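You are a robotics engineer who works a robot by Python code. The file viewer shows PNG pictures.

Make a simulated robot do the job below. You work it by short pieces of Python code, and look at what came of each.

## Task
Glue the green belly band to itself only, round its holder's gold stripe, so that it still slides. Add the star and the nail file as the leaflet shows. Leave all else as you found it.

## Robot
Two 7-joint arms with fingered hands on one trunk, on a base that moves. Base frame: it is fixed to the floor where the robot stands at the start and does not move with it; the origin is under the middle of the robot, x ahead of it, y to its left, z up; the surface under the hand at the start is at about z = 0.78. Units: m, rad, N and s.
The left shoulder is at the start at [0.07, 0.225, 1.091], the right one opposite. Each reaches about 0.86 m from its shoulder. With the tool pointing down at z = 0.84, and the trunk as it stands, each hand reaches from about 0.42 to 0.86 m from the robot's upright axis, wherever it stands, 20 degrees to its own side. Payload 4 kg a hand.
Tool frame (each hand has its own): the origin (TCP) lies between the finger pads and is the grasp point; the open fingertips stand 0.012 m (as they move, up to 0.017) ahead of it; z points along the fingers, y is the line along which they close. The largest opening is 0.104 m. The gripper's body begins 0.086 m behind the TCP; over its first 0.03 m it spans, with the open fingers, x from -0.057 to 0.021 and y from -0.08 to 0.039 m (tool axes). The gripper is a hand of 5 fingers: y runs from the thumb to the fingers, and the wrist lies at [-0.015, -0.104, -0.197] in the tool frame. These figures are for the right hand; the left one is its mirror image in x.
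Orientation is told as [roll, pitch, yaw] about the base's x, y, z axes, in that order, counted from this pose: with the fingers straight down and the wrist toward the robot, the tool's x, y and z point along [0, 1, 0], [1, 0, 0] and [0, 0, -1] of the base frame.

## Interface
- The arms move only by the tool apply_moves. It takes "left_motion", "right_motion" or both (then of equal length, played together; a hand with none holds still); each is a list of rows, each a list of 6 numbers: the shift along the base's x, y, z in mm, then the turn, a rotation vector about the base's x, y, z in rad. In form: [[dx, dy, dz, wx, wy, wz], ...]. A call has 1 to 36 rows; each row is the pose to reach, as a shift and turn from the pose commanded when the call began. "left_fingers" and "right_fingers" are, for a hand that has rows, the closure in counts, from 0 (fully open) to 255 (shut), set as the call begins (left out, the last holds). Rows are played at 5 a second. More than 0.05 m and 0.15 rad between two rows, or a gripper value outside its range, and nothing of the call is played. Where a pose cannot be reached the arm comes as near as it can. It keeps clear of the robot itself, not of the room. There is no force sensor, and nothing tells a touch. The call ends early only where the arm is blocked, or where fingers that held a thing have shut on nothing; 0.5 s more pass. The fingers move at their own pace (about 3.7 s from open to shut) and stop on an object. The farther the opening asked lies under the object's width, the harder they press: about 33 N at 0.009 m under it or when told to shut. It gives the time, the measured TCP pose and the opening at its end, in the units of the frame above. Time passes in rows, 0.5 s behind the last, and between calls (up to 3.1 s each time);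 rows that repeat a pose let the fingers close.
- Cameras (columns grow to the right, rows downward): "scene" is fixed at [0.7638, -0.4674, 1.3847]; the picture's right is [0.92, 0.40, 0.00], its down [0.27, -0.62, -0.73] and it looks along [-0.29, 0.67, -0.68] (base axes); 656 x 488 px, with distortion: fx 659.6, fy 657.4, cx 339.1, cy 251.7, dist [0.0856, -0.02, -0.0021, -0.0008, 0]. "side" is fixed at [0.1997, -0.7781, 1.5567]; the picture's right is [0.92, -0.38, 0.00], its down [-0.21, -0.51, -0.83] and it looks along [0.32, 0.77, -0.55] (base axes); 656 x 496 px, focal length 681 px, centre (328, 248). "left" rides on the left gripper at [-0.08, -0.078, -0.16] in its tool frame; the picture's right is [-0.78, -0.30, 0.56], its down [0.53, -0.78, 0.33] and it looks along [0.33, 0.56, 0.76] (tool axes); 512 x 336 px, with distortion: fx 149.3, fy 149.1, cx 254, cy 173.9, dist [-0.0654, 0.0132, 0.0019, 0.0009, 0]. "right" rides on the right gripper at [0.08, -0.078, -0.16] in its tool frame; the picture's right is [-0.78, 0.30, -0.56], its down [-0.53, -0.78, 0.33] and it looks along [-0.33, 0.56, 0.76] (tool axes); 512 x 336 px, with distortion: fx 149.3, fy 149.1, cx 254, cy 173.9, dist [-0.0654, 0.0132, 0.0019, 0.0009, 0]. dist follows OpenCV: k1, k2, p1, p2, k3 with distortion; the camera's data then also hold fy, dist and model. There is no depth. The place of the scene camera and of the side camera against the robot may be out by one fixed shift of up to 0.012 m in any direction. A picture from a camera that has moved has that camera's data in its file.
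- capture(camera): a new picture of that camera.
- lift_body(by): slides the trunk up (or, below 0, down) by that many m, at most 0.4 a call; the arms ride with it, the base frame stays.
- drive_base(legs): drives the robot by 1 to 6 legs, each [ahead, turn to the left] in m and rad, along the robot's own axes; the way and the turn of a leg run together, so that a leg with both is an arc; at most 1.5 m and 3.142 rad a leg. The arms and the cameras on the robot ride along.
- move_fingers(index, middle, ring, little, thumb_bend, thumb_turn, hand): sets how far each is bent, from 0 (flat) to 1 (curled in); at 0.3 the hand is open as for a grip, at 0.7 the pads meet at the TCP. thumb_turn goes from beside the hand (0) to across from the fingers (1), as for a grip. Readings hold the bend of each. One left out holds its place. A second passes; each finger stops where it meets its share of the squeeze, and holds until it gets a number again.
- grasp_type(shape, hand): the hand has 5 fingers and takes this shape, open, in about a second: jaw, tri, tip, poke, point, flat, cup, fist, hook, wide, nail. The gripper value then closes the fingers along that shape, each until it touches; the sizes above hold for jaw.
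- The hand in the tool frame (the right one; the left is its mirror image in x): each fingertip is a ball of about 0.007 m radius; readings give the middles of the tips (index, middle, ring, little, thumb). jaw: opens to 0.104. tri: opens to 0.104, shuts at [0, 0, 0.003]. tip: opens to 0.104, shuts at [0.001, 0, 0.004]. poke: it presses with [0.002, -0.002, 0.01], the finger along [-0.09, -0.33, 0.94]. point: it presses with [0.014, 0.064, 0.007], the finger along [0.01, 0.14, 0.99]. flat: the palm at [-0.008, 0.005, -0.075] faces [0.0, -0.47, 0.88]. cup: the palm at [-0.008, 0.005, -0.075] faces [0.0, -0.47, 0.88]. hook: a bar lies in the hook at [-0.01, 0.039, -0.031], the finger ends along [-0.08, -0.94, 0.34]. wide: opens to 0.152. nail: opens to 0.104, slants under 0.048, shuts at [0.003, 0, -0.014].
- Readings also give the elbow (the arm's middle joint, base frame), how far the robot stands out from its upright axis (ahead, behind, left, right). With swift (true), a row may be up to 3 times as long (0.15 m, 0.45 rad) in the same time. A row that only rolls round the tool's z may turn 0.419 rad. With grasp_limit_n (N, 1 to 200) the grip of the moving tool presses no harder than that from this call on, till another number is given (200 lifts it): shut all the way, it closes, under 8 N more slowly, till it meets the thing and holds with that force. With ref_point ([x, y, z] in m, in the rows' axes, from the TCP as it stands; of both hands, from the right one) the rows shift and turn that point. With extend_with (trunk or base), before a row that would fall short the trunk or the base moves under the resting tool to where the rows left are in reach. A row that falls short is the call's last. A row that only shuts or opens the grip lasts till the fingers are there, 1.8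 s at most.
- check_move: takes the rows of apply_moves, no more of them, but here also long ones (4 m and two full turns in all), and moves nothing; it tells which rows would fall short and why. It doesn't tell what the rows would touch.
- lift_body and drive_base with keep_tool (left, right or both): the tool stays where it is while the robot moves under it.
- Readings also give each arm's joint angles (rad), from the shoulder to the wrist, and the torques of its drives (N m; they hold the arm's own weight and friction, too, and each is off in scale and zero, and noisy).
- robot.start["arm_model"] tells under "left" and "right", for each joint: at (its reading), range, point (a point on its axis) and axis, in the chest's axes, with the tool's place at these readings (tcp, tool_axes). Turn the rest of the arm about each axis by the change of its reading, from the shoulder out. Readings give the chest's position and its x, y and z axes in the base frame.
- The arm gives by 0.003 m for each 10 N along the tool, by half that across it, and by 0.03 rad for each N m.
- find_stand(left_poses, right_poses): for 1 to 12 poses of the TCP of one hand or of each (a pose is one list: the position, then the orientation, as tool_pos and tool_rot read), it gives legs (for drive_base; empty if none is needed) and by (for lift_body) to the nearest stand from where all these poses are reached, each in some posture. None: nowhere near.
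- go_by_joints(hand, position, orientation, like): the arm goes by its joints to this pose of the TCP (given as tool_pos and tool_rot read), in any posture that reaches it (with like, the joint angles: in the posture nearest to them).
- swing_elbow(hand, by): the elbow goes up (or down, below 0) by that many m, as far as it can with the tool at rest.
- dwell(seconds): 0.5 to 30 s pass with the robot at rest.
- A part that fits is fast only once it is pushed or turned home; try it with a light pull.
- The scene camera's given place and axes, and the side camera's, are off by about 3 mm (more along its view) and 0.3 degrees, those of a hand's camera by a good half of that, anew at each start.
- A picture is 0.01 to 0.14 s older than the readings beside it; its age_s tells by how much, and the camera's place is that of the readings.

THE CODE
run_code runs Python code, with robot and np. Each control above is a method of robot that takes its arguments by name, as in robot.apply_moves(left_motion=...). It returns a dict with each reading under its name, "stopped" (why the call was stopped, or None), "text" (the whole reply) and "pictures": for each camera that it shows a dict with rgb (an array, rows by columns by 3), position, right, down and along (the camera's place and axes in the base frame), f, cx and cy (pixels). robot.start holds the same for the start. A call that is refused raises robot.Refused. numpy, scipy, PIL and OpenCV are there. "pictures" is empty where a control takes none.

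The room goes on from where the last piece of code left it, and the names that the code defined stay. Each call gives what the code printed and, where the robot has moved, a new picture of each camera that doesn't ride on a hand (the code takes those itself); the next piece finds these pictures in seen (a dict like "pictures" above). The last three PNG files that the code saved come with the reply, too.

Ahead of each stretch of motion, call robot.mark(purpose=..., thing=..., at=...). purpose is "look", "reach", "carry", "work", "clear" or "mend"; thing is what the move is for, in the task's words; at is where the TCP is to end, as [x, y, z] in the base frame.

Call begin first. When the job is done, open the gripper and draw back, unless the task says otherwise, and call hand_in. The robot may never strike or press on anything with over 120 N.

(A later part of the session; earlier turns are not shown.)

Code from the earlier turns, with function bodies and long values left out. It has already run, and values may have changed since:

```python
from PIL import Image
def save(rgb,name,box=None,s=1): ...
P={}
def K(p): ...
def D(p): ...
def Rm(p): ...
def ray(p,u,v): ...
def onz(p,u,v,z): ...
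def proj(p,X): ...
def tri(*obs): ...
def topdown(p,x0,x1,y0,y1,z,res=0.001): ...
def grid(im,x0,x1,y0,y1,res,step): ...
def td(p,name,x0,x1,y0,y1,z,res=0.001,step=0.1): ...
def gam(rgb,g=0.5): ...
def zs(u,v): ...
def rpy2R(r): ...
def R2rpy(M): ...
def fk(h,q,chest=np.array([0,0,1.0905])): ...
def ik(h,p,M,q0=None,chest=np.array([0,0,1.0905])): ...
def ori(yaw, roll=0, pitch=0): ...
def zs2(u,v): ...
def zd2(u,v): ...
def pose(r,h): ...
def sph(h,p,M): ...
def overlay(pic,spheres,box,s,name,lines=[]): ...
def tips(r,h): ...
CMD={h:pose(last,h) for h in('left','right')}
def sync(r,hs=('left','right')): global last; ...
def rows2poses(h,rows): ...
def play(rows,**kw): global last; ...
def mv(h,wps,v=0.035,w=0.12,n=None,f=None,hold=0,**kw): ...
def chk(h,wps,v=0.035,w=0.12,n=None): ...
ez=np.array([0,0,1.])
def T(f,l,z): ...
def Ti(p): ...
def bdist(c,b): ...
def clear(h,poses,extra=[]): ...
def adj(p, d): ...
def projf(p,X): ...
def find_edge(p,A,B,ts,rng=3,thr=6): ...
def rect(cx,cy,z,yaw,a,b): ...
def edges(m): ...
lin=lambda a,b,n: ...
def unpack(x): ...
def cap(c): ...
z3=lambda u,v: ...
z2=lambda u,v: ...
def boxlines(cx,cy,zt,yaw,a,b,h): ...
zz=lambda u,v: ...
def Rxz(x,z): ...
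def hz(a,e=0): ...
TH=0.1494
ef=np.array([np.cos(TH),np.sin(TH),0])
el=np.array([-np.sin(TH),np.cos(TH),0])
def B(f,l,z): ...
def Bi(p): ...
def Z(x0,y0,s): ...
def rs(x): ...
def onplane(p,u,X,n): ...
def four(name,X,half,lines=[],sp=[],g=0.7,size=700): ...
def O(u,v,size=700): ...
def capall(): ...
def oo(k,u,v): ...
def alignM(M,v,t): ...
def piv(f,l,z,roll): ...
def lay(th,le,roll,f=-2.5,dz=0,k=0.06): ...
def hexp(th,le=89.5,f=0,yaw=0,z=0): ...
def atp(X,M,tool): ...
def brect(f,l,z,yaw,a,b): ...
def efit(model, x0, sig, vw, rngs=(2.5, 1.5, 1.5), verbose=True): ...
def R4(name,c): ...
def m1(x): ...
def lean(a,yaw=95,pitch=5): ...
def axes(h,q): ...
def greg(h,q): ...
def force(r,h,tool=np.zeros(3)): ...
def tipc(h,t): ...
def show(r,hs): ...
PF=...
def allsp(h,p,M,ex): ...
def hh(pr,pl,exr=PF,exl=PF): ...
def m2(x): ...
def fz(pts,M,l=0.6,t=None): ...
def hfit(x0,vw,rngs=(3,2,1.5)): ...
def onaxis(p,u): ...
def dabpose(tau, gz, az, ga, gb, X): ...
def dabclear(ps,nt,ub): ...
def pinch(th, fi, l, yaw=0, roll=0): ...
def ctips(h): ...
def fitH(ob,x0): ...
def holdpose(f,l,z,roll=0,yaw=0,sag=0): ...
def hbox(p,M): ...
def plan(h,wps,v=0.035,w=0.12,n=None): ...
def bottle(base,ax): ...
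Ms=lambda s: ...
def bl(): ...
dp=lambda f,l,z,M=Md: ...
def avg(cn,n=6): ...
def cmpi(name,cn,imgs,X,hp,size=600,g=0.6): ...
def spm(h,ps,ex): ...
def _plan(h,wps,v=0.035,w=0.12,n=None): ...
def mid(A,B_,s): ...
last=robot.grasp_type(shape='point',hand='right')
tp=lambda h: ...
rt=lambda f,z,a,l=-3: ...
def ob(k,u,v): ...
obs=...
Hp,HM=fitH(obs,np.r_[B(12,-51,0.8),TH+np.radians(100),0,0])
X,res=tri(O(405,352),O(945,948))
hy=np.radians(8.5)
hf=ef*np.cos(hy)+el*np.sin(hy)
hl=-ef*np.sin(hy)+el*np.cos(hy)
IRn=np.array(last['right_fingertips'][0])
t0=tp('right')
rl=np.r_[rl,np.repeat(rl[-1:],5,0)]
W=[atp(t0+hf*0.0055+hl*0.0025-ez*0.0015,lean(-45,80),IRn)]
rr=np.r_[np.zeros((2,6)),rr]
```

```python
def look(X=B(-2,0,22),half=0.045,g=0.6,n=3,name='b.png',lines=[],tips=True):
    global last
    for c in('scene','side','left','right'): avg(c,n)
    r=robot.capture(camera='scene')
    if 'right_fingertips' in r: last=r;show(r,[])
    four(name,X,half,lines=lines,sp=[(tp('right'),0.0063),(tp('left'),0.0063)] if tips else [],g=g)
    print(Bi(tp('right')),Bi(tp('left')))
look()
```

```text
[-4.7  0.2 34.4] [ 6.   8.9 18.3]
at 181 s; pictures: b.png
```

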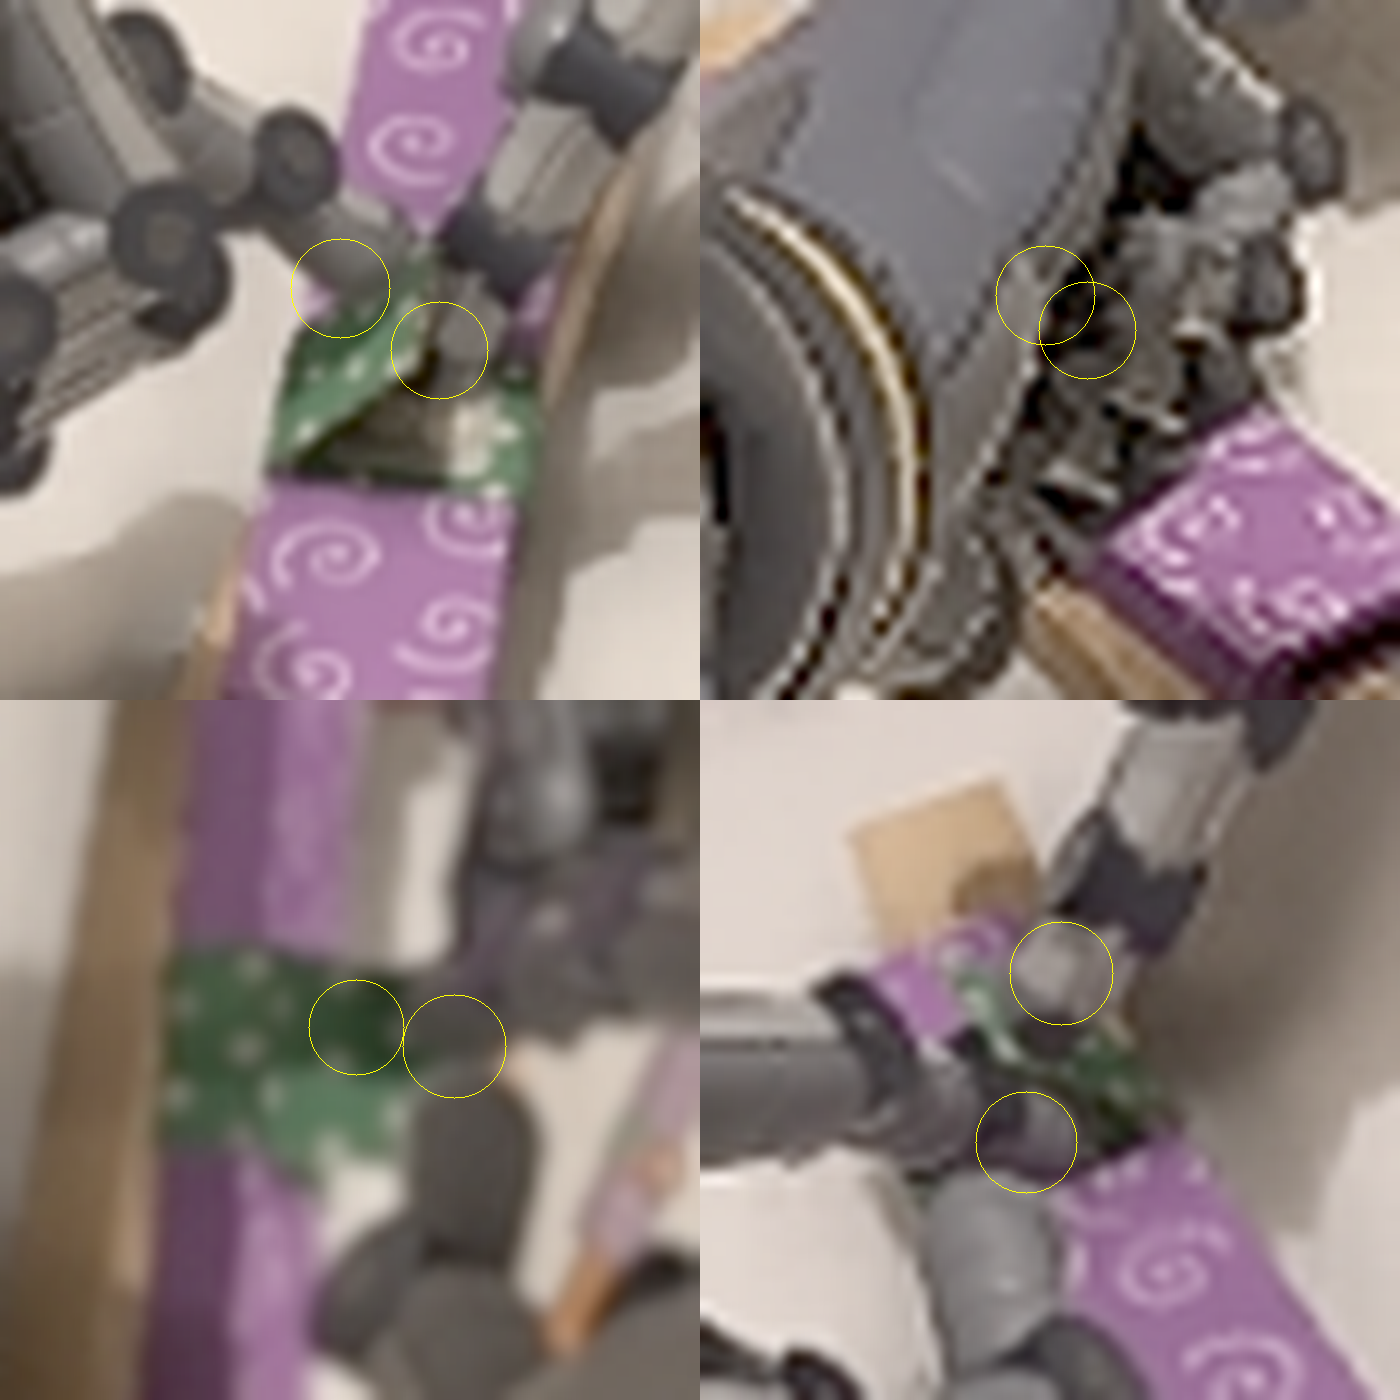

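```python
ILn=np.array([-0.0136,0.0623,-0.0002])
lt=lambda f,l,z,M=None:atp(B(f,l,z),CMD['left'][1] if M is None else M,ILn)
W=[lt(6.8,9.6,21.3),lt(6.5,18,22),lt(2,27,22),lt(0.5,28.5,16.6)]
print(clear('left',W,PF))
robot.mark(purpose='work',thing='holder',at=W[-1][0].tolist())
r=mv('left',W,n=8)
look()
```

```text
{'lf': (np.float64(0.1358), 0, 0), 'sb': (np.float64(0.1619), 3, 0), 'rack': (np.float64(0.0488), 3, 0), 'lid': (np.float64(0.0101), 3, 8)}
t 183.6 stopped: None chest [0.0271, 0.0014, 1.1596]
left [0.517  0.1659 0.7943] err [-1.3 -1.6 -0.8] [-0.002 -0.002  0.002] w 0.0002 F [0.3 1.2 2.5] idx [-0.0136  0.0625  0.0002]
   bend [0.28, 1.0, 1.0, 1.0, 0.98, 0.87] q [1.11, 0.754, -1.487, 1.222, 2.325, -1.201, -1.168] elbow [0.3249, 0.4367, 1.0487]
right [0.517  0.0132 0.8264] err [ 0.1 -1.  -2.2] [-0.005 -0.    -0.   ] w 0.0961 F [ 0.6  0.3 -0.1] idx [0.0139 0.0615 0.0001]
[-4.2 -0.3 33.4] [ 0.3 28.2 16.3]
at 184 s; pictures: scene, side, b.png
```

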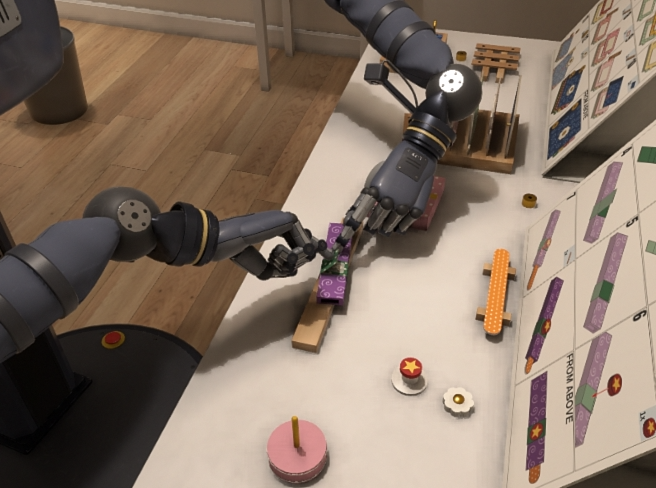

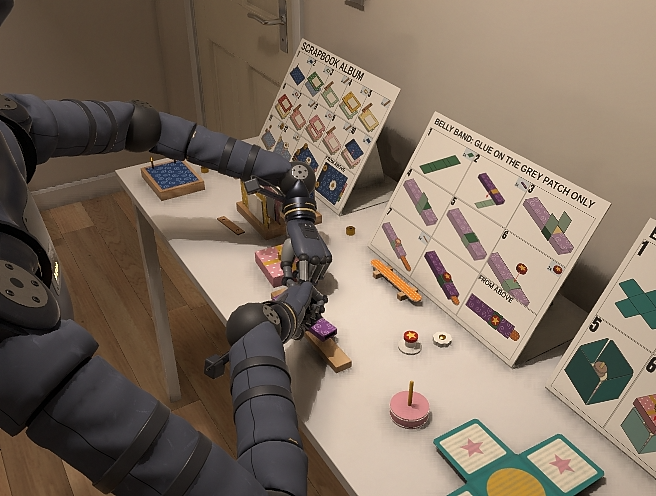

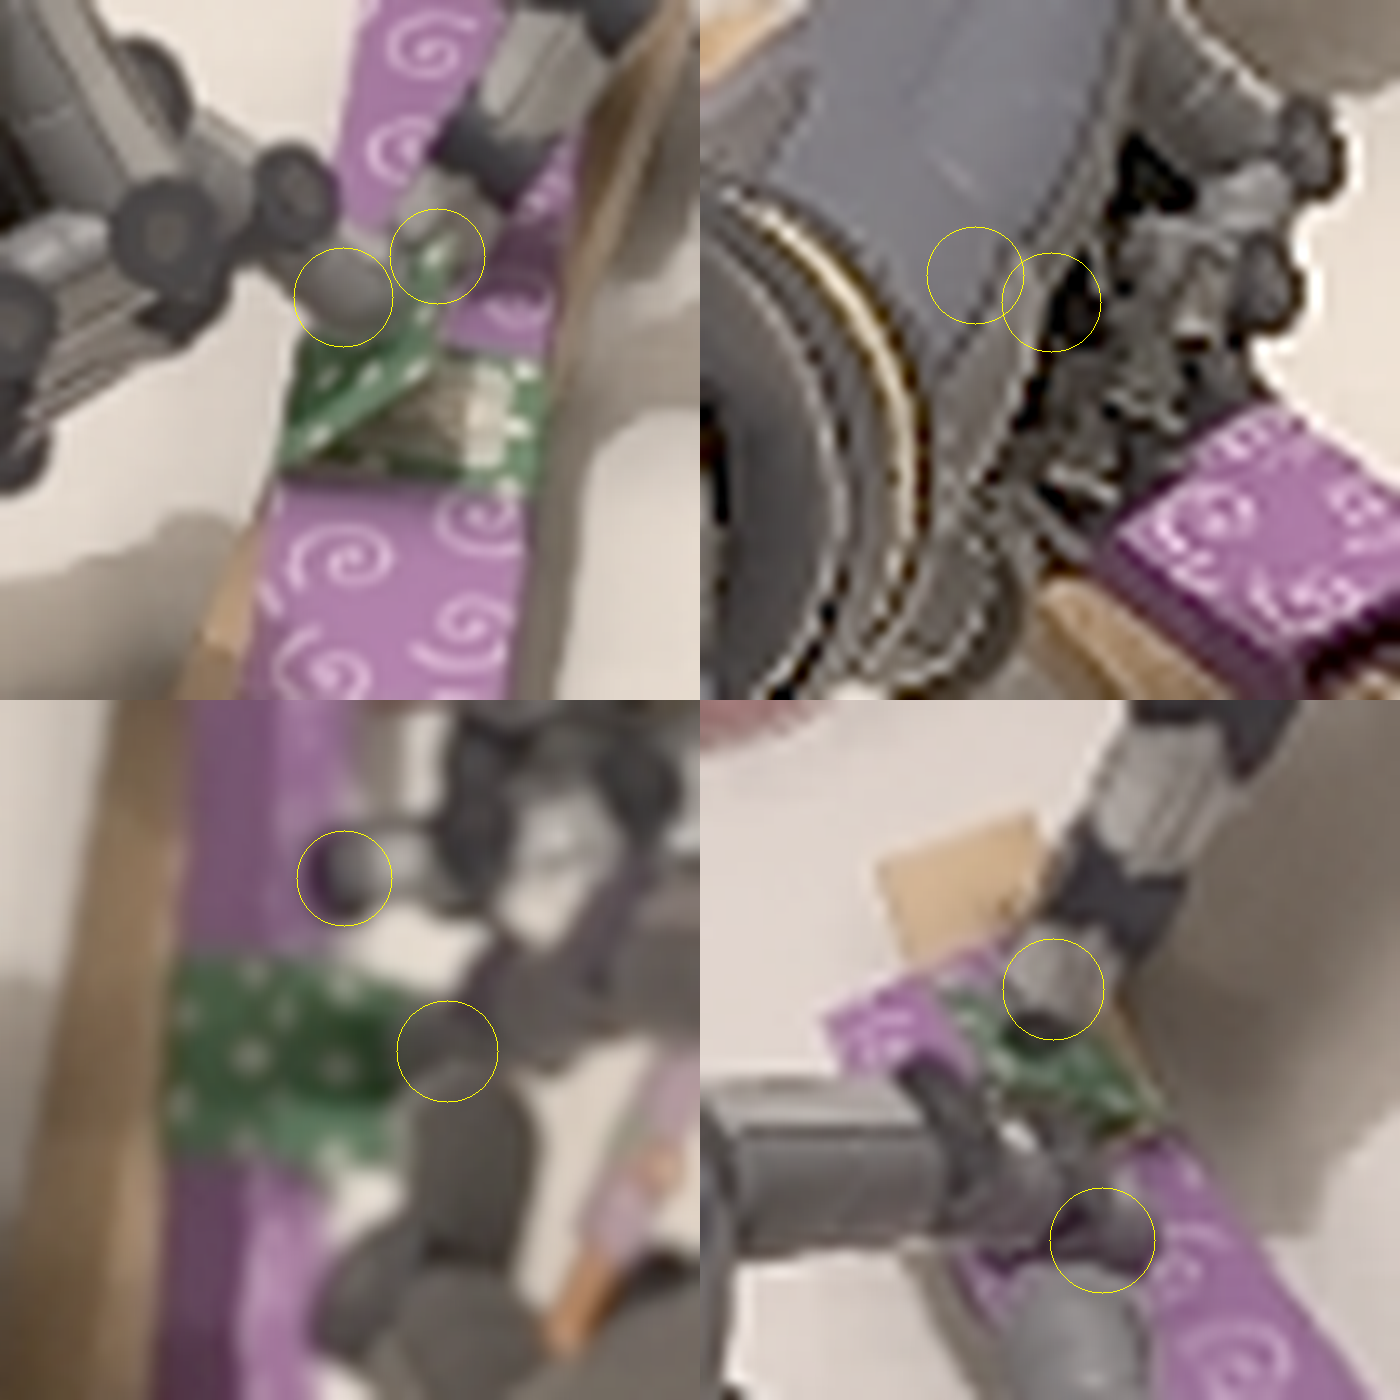

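```python
A_=onz(*O(278,484),B(0,0,13)[2]);B_=onz(*O(527,502),B(0,0,13)[2]);print(Bi(A_),Bi(B_))
e1=onz(*O(238,690),B(0,0,13)[2]);e2=onz(*O(358,2),B(0,0,13)[2]);d=Ti(e2-e1);hy=np.arctan2(-d[0],d[1]);print(np.degrees(hy))
hf=ef*np.cos(hy)+el*np.sin(hy);hl=-ef*np.sin(hy)+el*np.cos(hy)
Cb=(A_+B_)/2+hl*0.0125;print(Bi(Cb))
IRn=np.array([0.0138,0.0625,0])
f_,l_,_=Bi(Cb)
W=[atp(B(f_-4.5,l_,28.5),lean(-42,80),IRn),atp(B(f_-1.0,l_,22.5),lean(-38,80),IRn)]
print(hh(W[-1],CMD['left']))
robot.mark(purpose='work',thing='near flap of the belly band',at=W[-1][0].tolist())
r=mv('right',W,n=7,grasp_limit_n=200)
look()
```

```text
[ -8.7 -15.3  13. ] [ 22.7 -10.1  13. ]
9.319079081985912
[ 5.  -0.4 13. ]
(0.015, 9, 9)
t 185.4 stopped: None chest [0.0272, 0.0013, 1.1596]
left [0.5166 0.1654 0.7947] err [-1.8 -2.1 -0.4] [-0.008 -0.001  0.003] w 0.0002 F [0.4 0.  3.2] idx [-0.0136  0.0625  0.0002]
right [0.5247 0.0113 0.8173] err [-0.4 -3.  -1.1] [-0.001  0.    -0.002] w 0.0961 F [-0.1 -0.4  0.4] idx [ 0.0126  0.063  -0.0003]
   bend [0.29, 1.0, 1.0, 1.0, 0.98, 0.87] q [0.852, 0.59, -1.381, 1.99, 0.318, -0.798, 0.0] elbow [0.3142, -0.3899, 0.9747]
[ 4.9 -0.3 23.5] [ 0.3 28.2 16.3]
at 185 s; pictures: scene, side, b.png
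```

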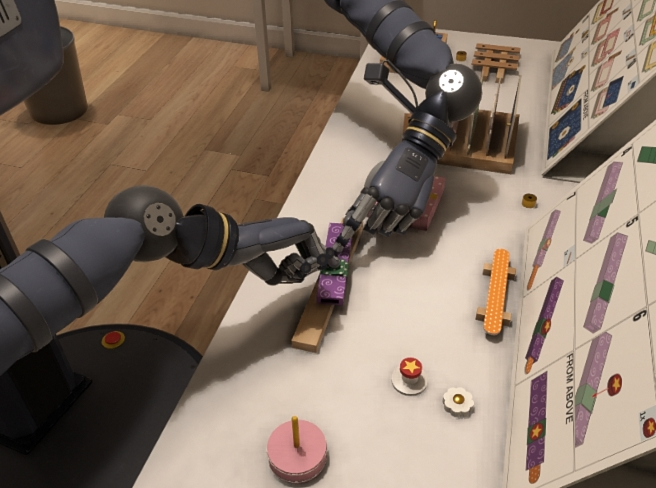

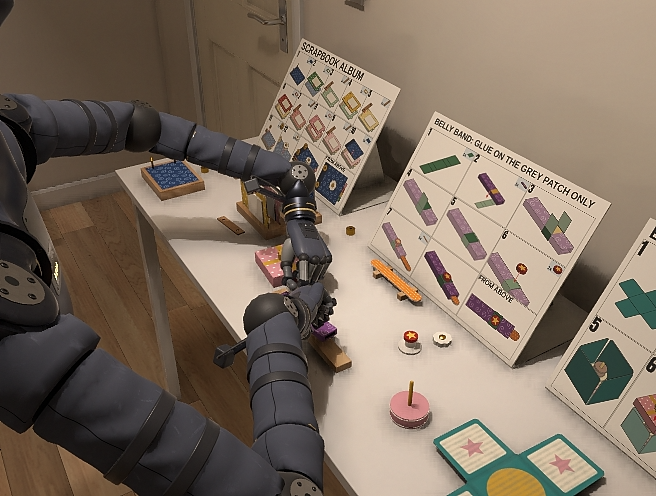

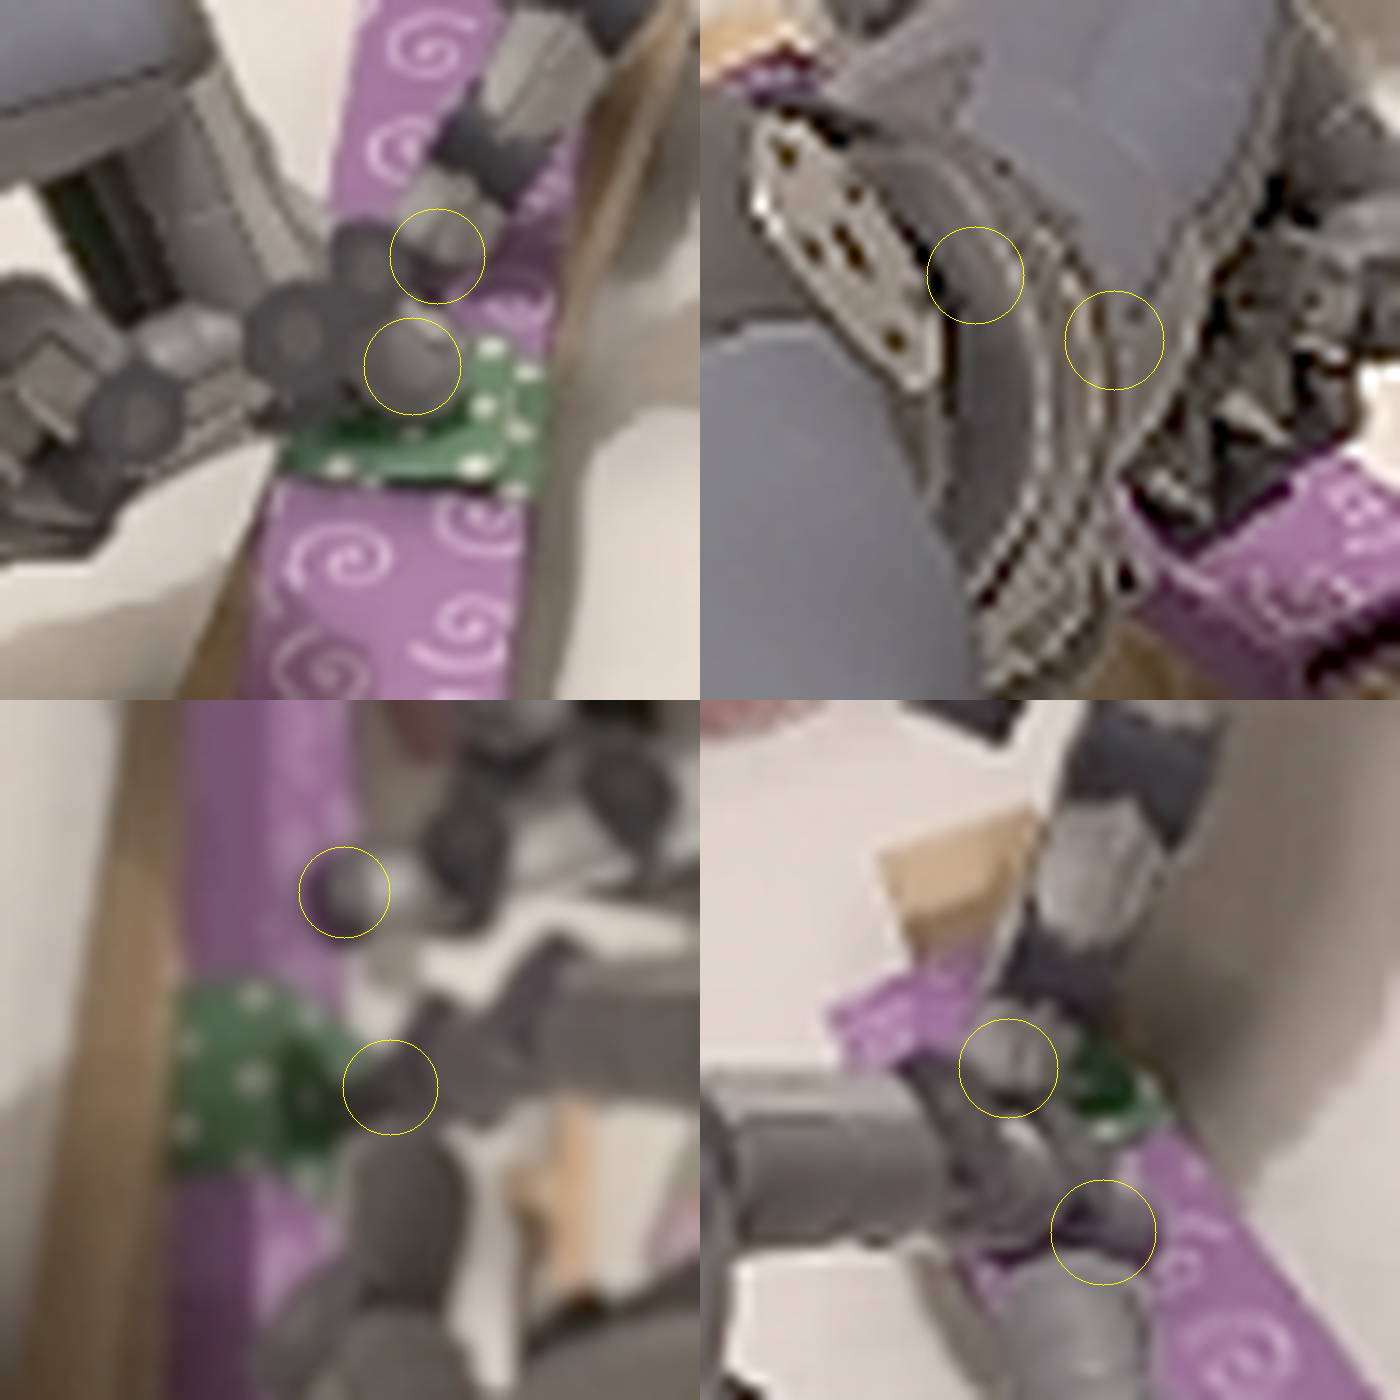

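```python
r=mv('right',[CMD['right'][0]-ez*0.005-hf*0.0005],n=4)
look()
```

```text
t 186.7 stopped: None chest [0.0252, -0.0001, 1.1606]
left [0.5166 0.166  0.7941] err [-1.7 -1.5 -1. ] [-0.006 -0.001  0.003] w 0.0959 F [ 0.4 -0.1  3.5] idx [-0.0146  0.0617 -0.0002]
right [0.5235 0.0119 0.8129] err [-1.  -2.1 -0.5] [ 0.009 -0.     0.002] w 0.0003 F [-0.1 -1.3  3.8] idx [ 0.0126  0.063  -0.0003]
   bend [0.28, 1.0, 1.0, 1.0, 0.98, 0.87] q [0.838, 0.592, -1.379, 1.984, 0.304, -0.782, 0.003] elbow [0.3121, -0.3933, 0.9749]
[ 4.4 -0.4 18.5] [-0.4 29.2 16.9]
at 187 s; pictures: scene, side, b.png
```

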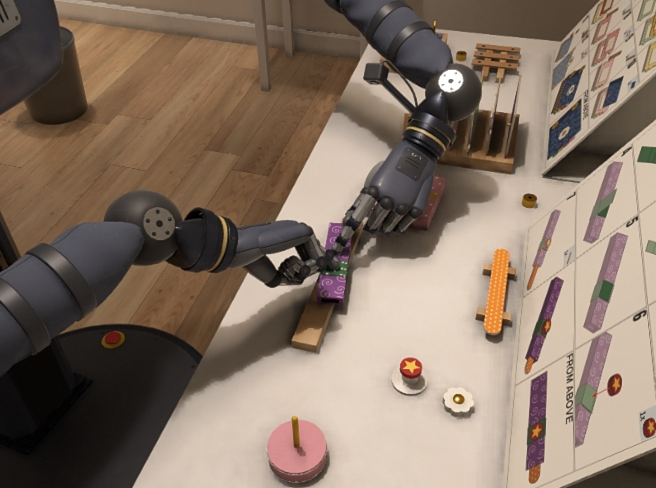

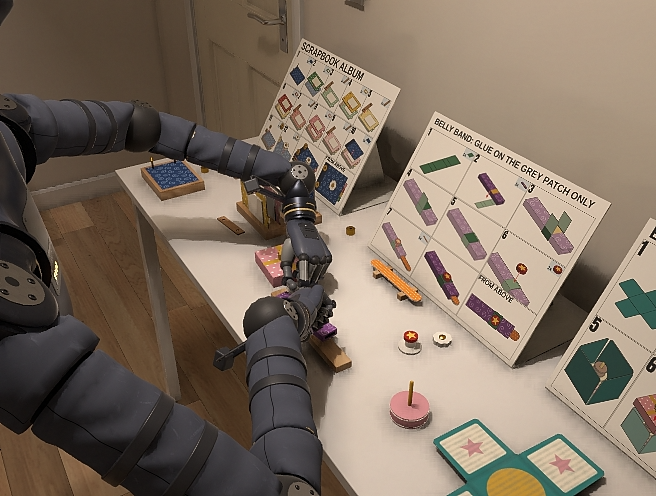

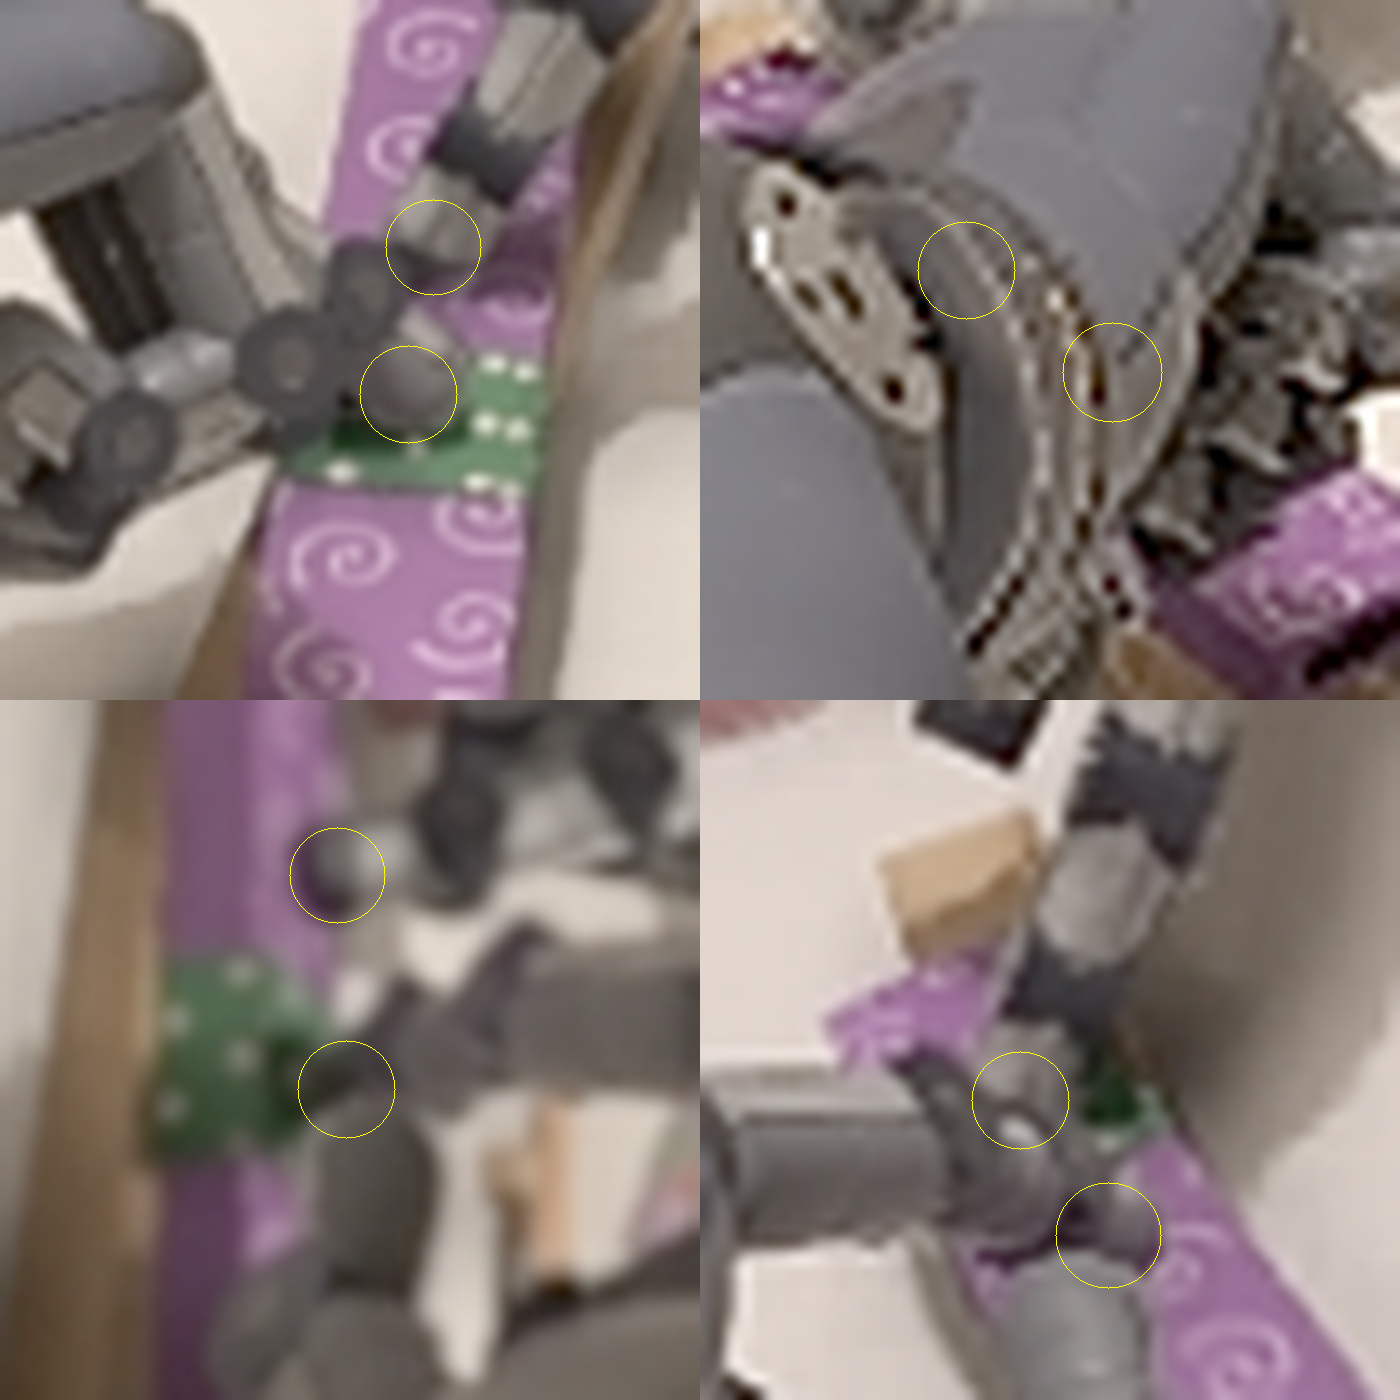

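```python
robot.mark(purpose='work',thing='glued overlap of the belly band',at=CMD['right'][0].tolist())
last=robot.dwell(seconds=12);show(last,[])
look(n=6)
four('a.png',np.array([0.664,-0.025,0.8]),0.03,g=0.8)
im=P['side']['rgb'];Image.fromarray(im).crop((360,100,620,380)).resize((1300,1400),Image.LANCZOS).save('c.png')
```

```text
t 198.7 stopped: None chest [0.0252, 0.0, 1.1605]
left [0.5163 0.1662 0.7939] err [-1.9 -1.2 -1.2] [-0.006 -0.     0.002] w 0.0959 F [0.2 0.2 3.2] idx [-0.0146  0.0617 -0.0002]
right [0.5238 0.0122 0.8151] err [-0.7 -1.9  1.7] [ 0.012 -0.001 -0.001] w 0.0003 F [ 0.6 -0.7  4.2] idx [0.0145 0.063  0.0001]
[ 3.2  0.2 17.1] [-0.4 29.2 16.9]
at 199 s; pictures: scene, side, b.png, a.png, c.png
```

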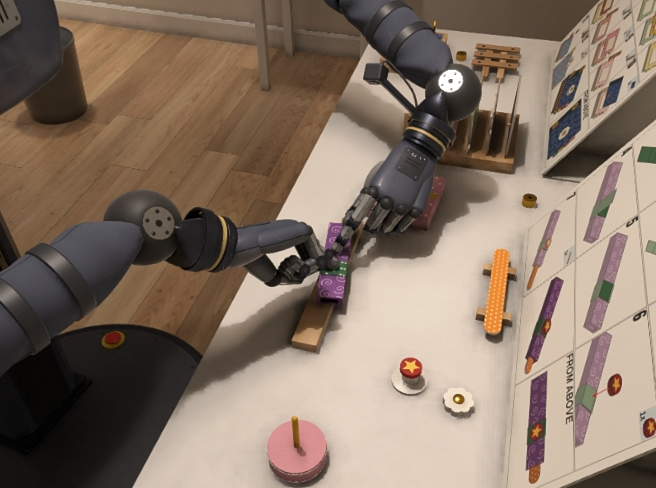

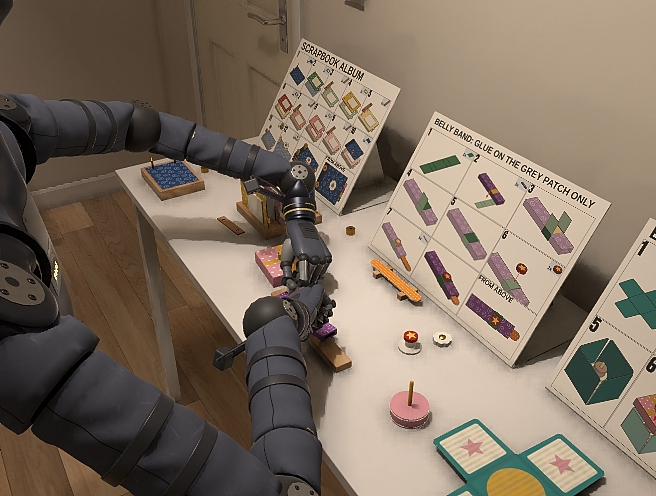

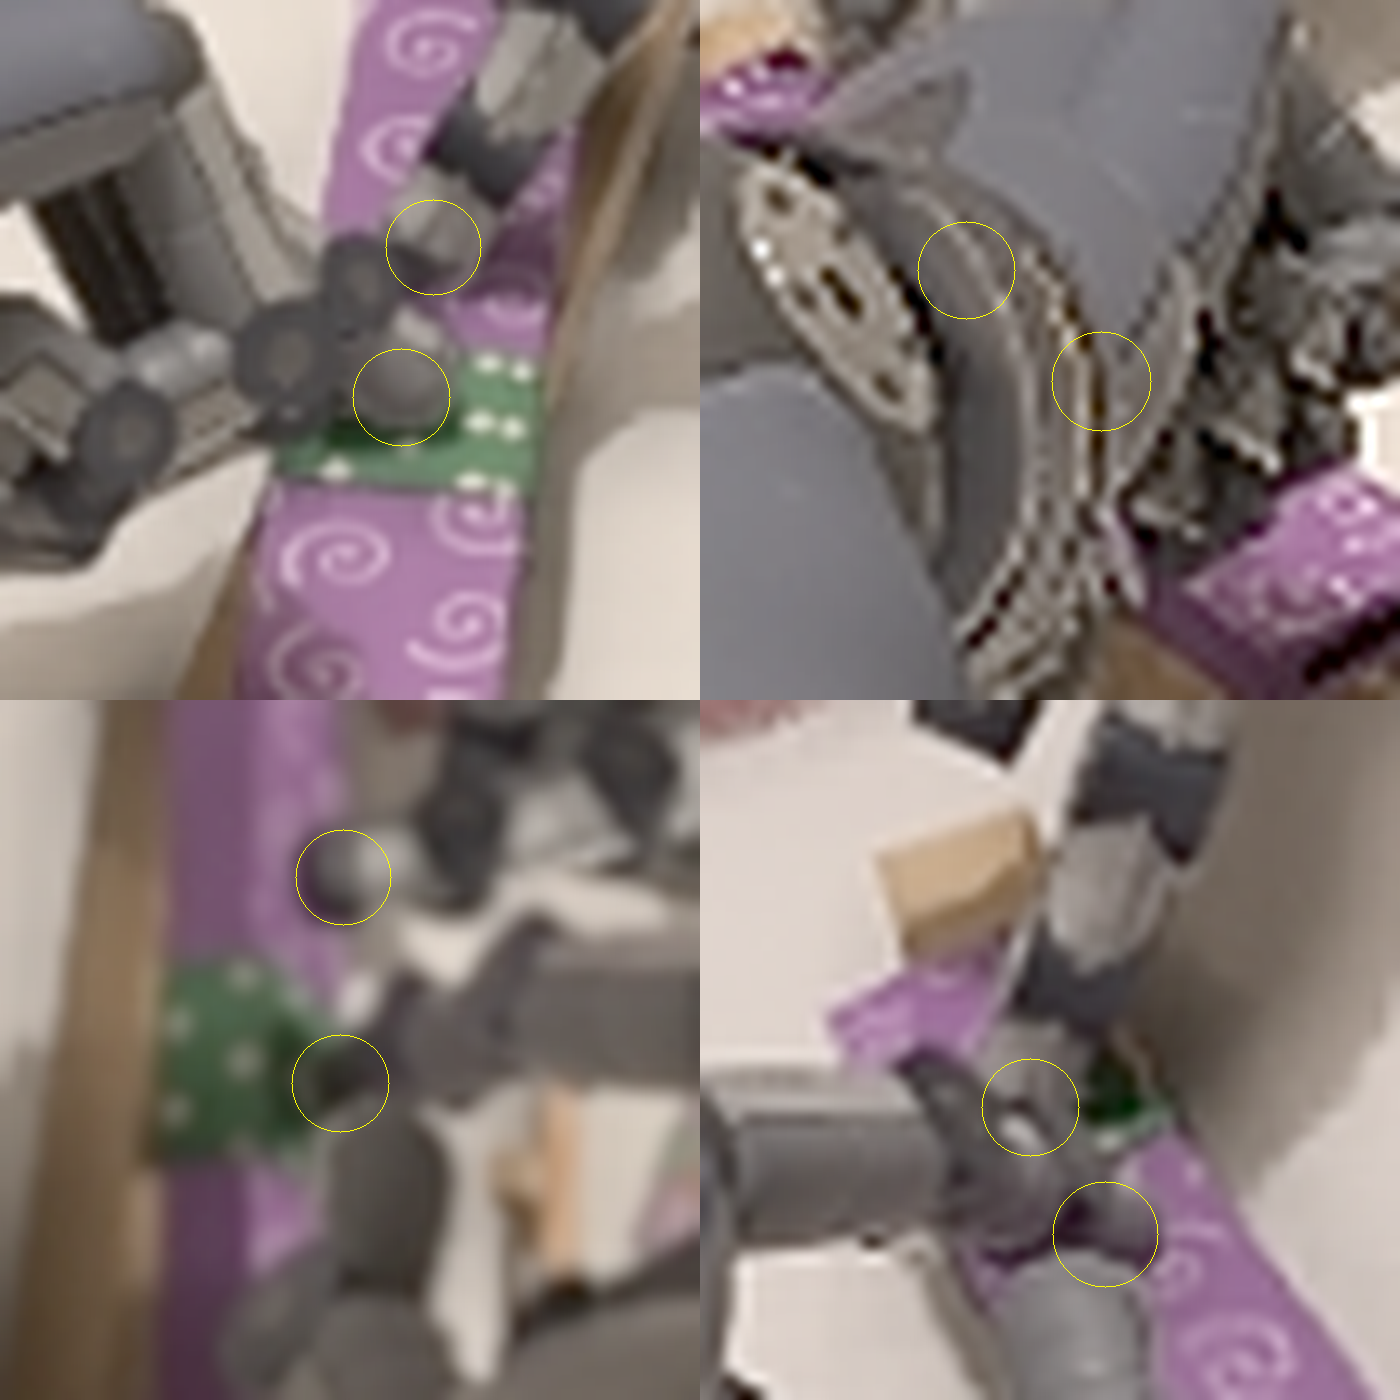

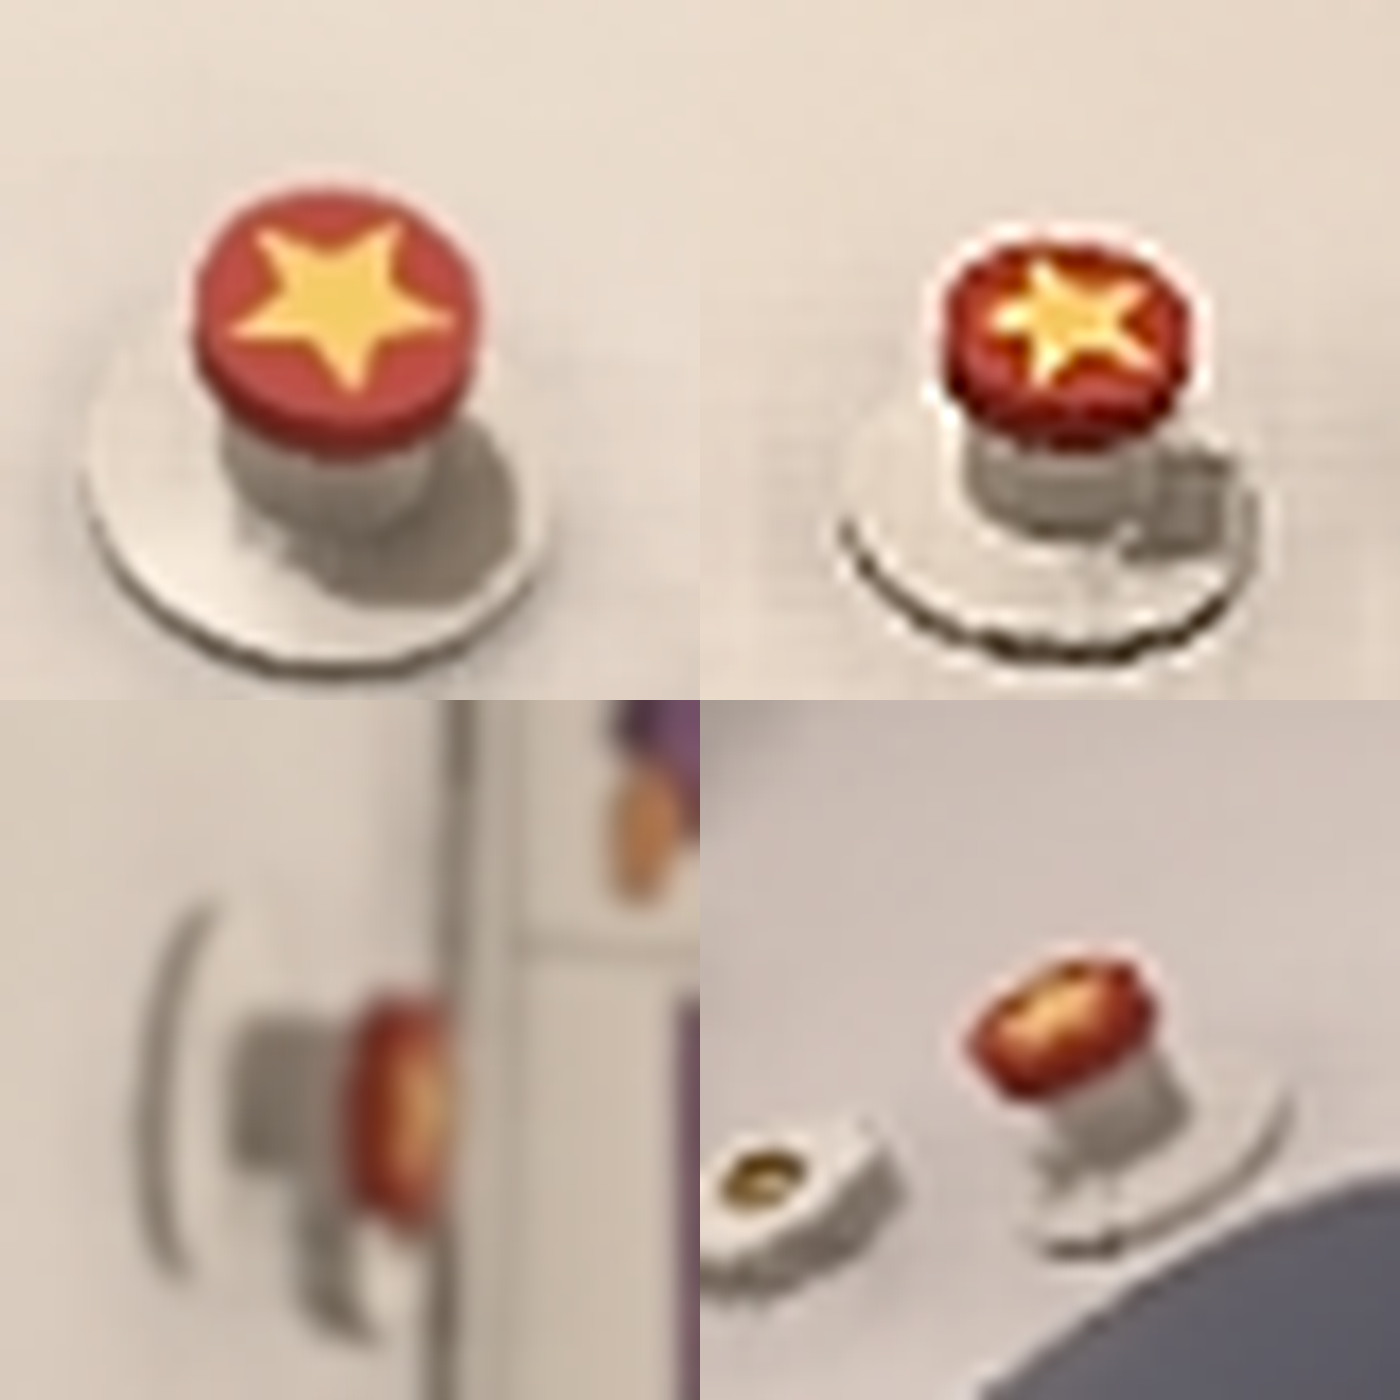

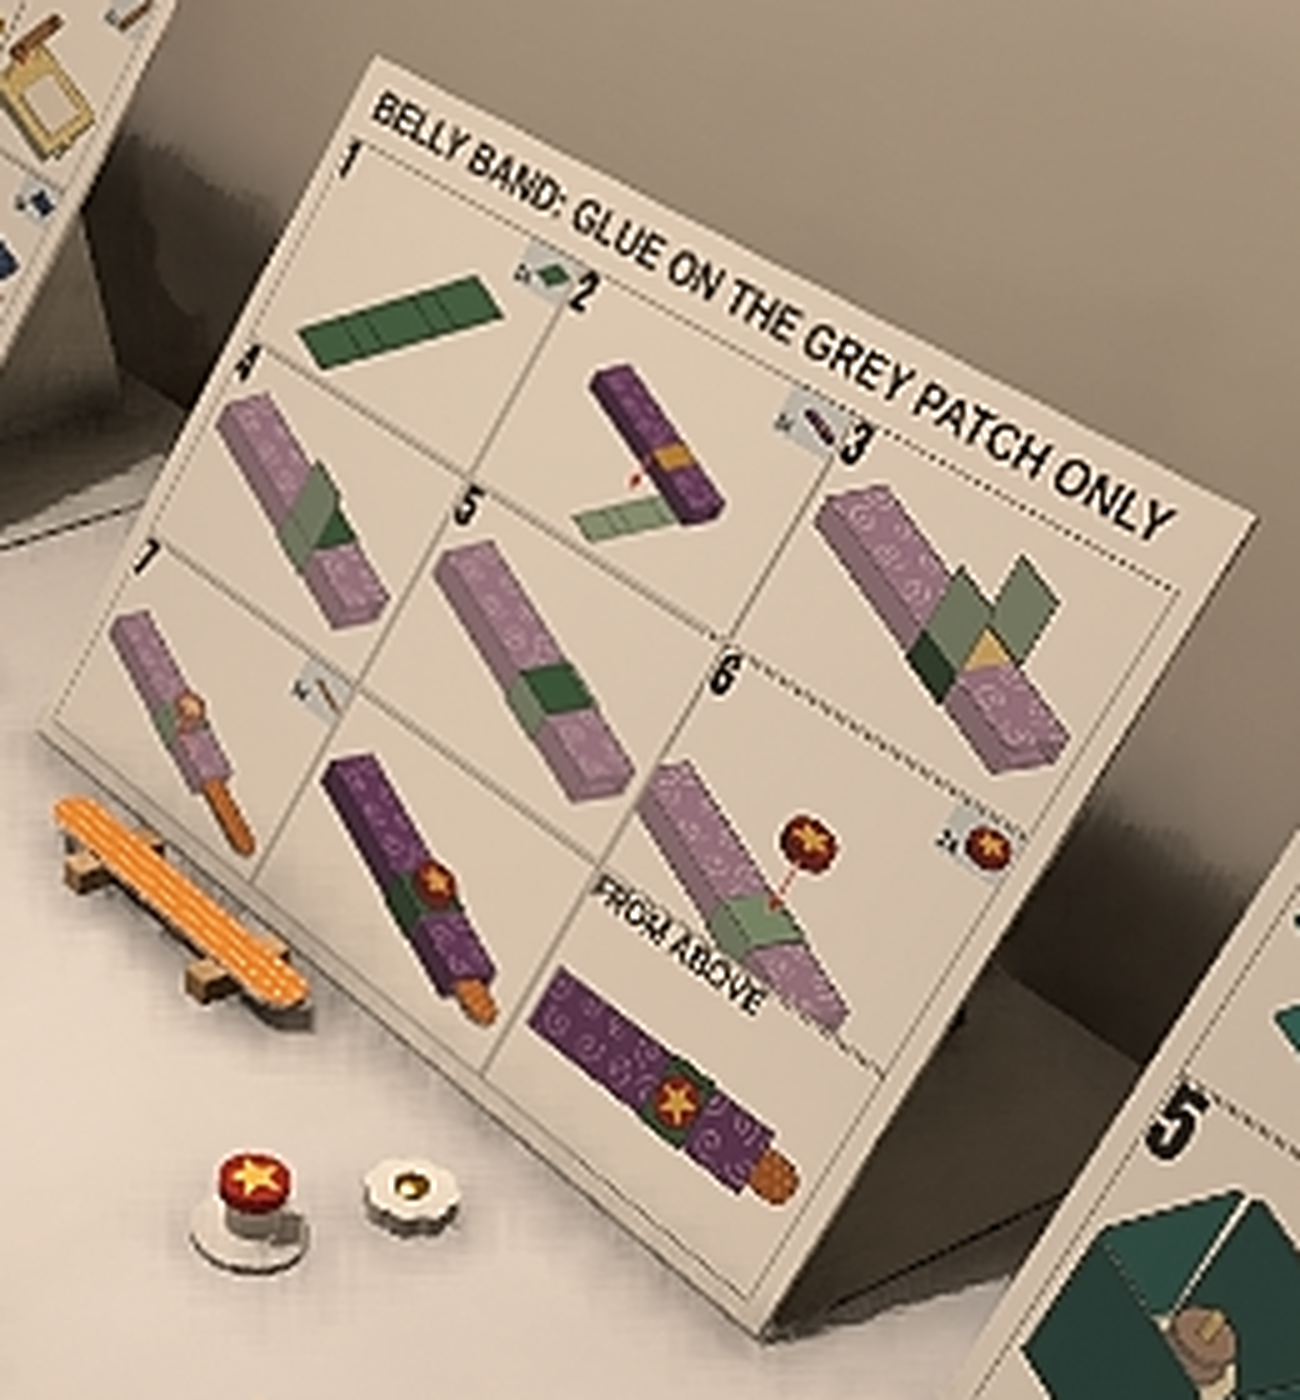

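```python
Xs,res=tri(O(337,300),O(1070,322),O(422,1112),O(1055,1012));print(Xs,res)
print(tri(O(337,300),O(1070,322)))
for uv in[(195,305),(480,305),(335,187),(338,418)]: print(np.linalg.norm(onz(*O(*uv),Xs[2])-Xs))
for uv in[(258,228),(400,222),(455,322),(355,393),(232,335)]: d=Ti(onz(*O(*uv),Xs[2])-Xs);print(np.degrees(np.arctan2(d[1],d[0])).round(0)%72,end=' ')
circ=lambda c,r_:c+r_*np.c_[np.cos(np.linspace(0,6.2832,40)),np.sin(np.linspace(0,6.2832,40)),np.zeros(40)]
four('a.png',np.array([0.664,-0.025,0.8]),0.03,g=0.8,lines=[circ(Xs,.012),circ(Xs-ez*.005,.012),circ(np.r_[Xs[:2],0.7815],.02)])
robot.mark(purpose='clear',thing='glued overlap of the belly band',at=(CMD['right'][0]+ez*0.01).tolist())
r=mv('right',[CMD['right'][0]+ez*0.010],n=5)
look(n=4)
```

```text
[ 0.6621 -0.027   0.8074] [0.0010703262674504773, 0.0007815049583612299, 0.0014643403130263756, 0.0009218201927288008]
(array([ 0.6621, -0.027 ,  0.8087]), [0.00028418051011650544, 0.0002841805101165503])
0.011614376776482051
0.012206520678890847
0.013233977515626497
0.010773162626917639
66.0 0.0 10.0 4.0 66.0 t 200.1 stopped: None chest [0.0256, 0.0002, 1.1605]
left [0.5165 0.1662 0.7938] err [-1.7 -1.2 -1.3] [-0.006 -0.     0.002] w 0.0959 F [-0.1 -0.2  3.4] idx [-0.0146  0.0617 -0.0002]
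right [0.5233 0.0115 0.8222] err [-1.3 -2.5 -1.2] [ 0.001  0.001 -0.001] w 0.0962 F [ 0.1  0.1 -0.1] idx [0.0134 0.0621 0.0002]
   bend [0.3, 1.0, 1.0, 1.0, 0.98, 0.87] q [0.859, 0.592, -1.377, 2.002, 0.328, -0.81, -0.002] elbow [0.3151, -0.3948, 0.9747]
[ 3.8 -1.  27.5] [-0.4 29.2 16.9]
at 200 s; pictures: scene, side, a.png, b.png
```

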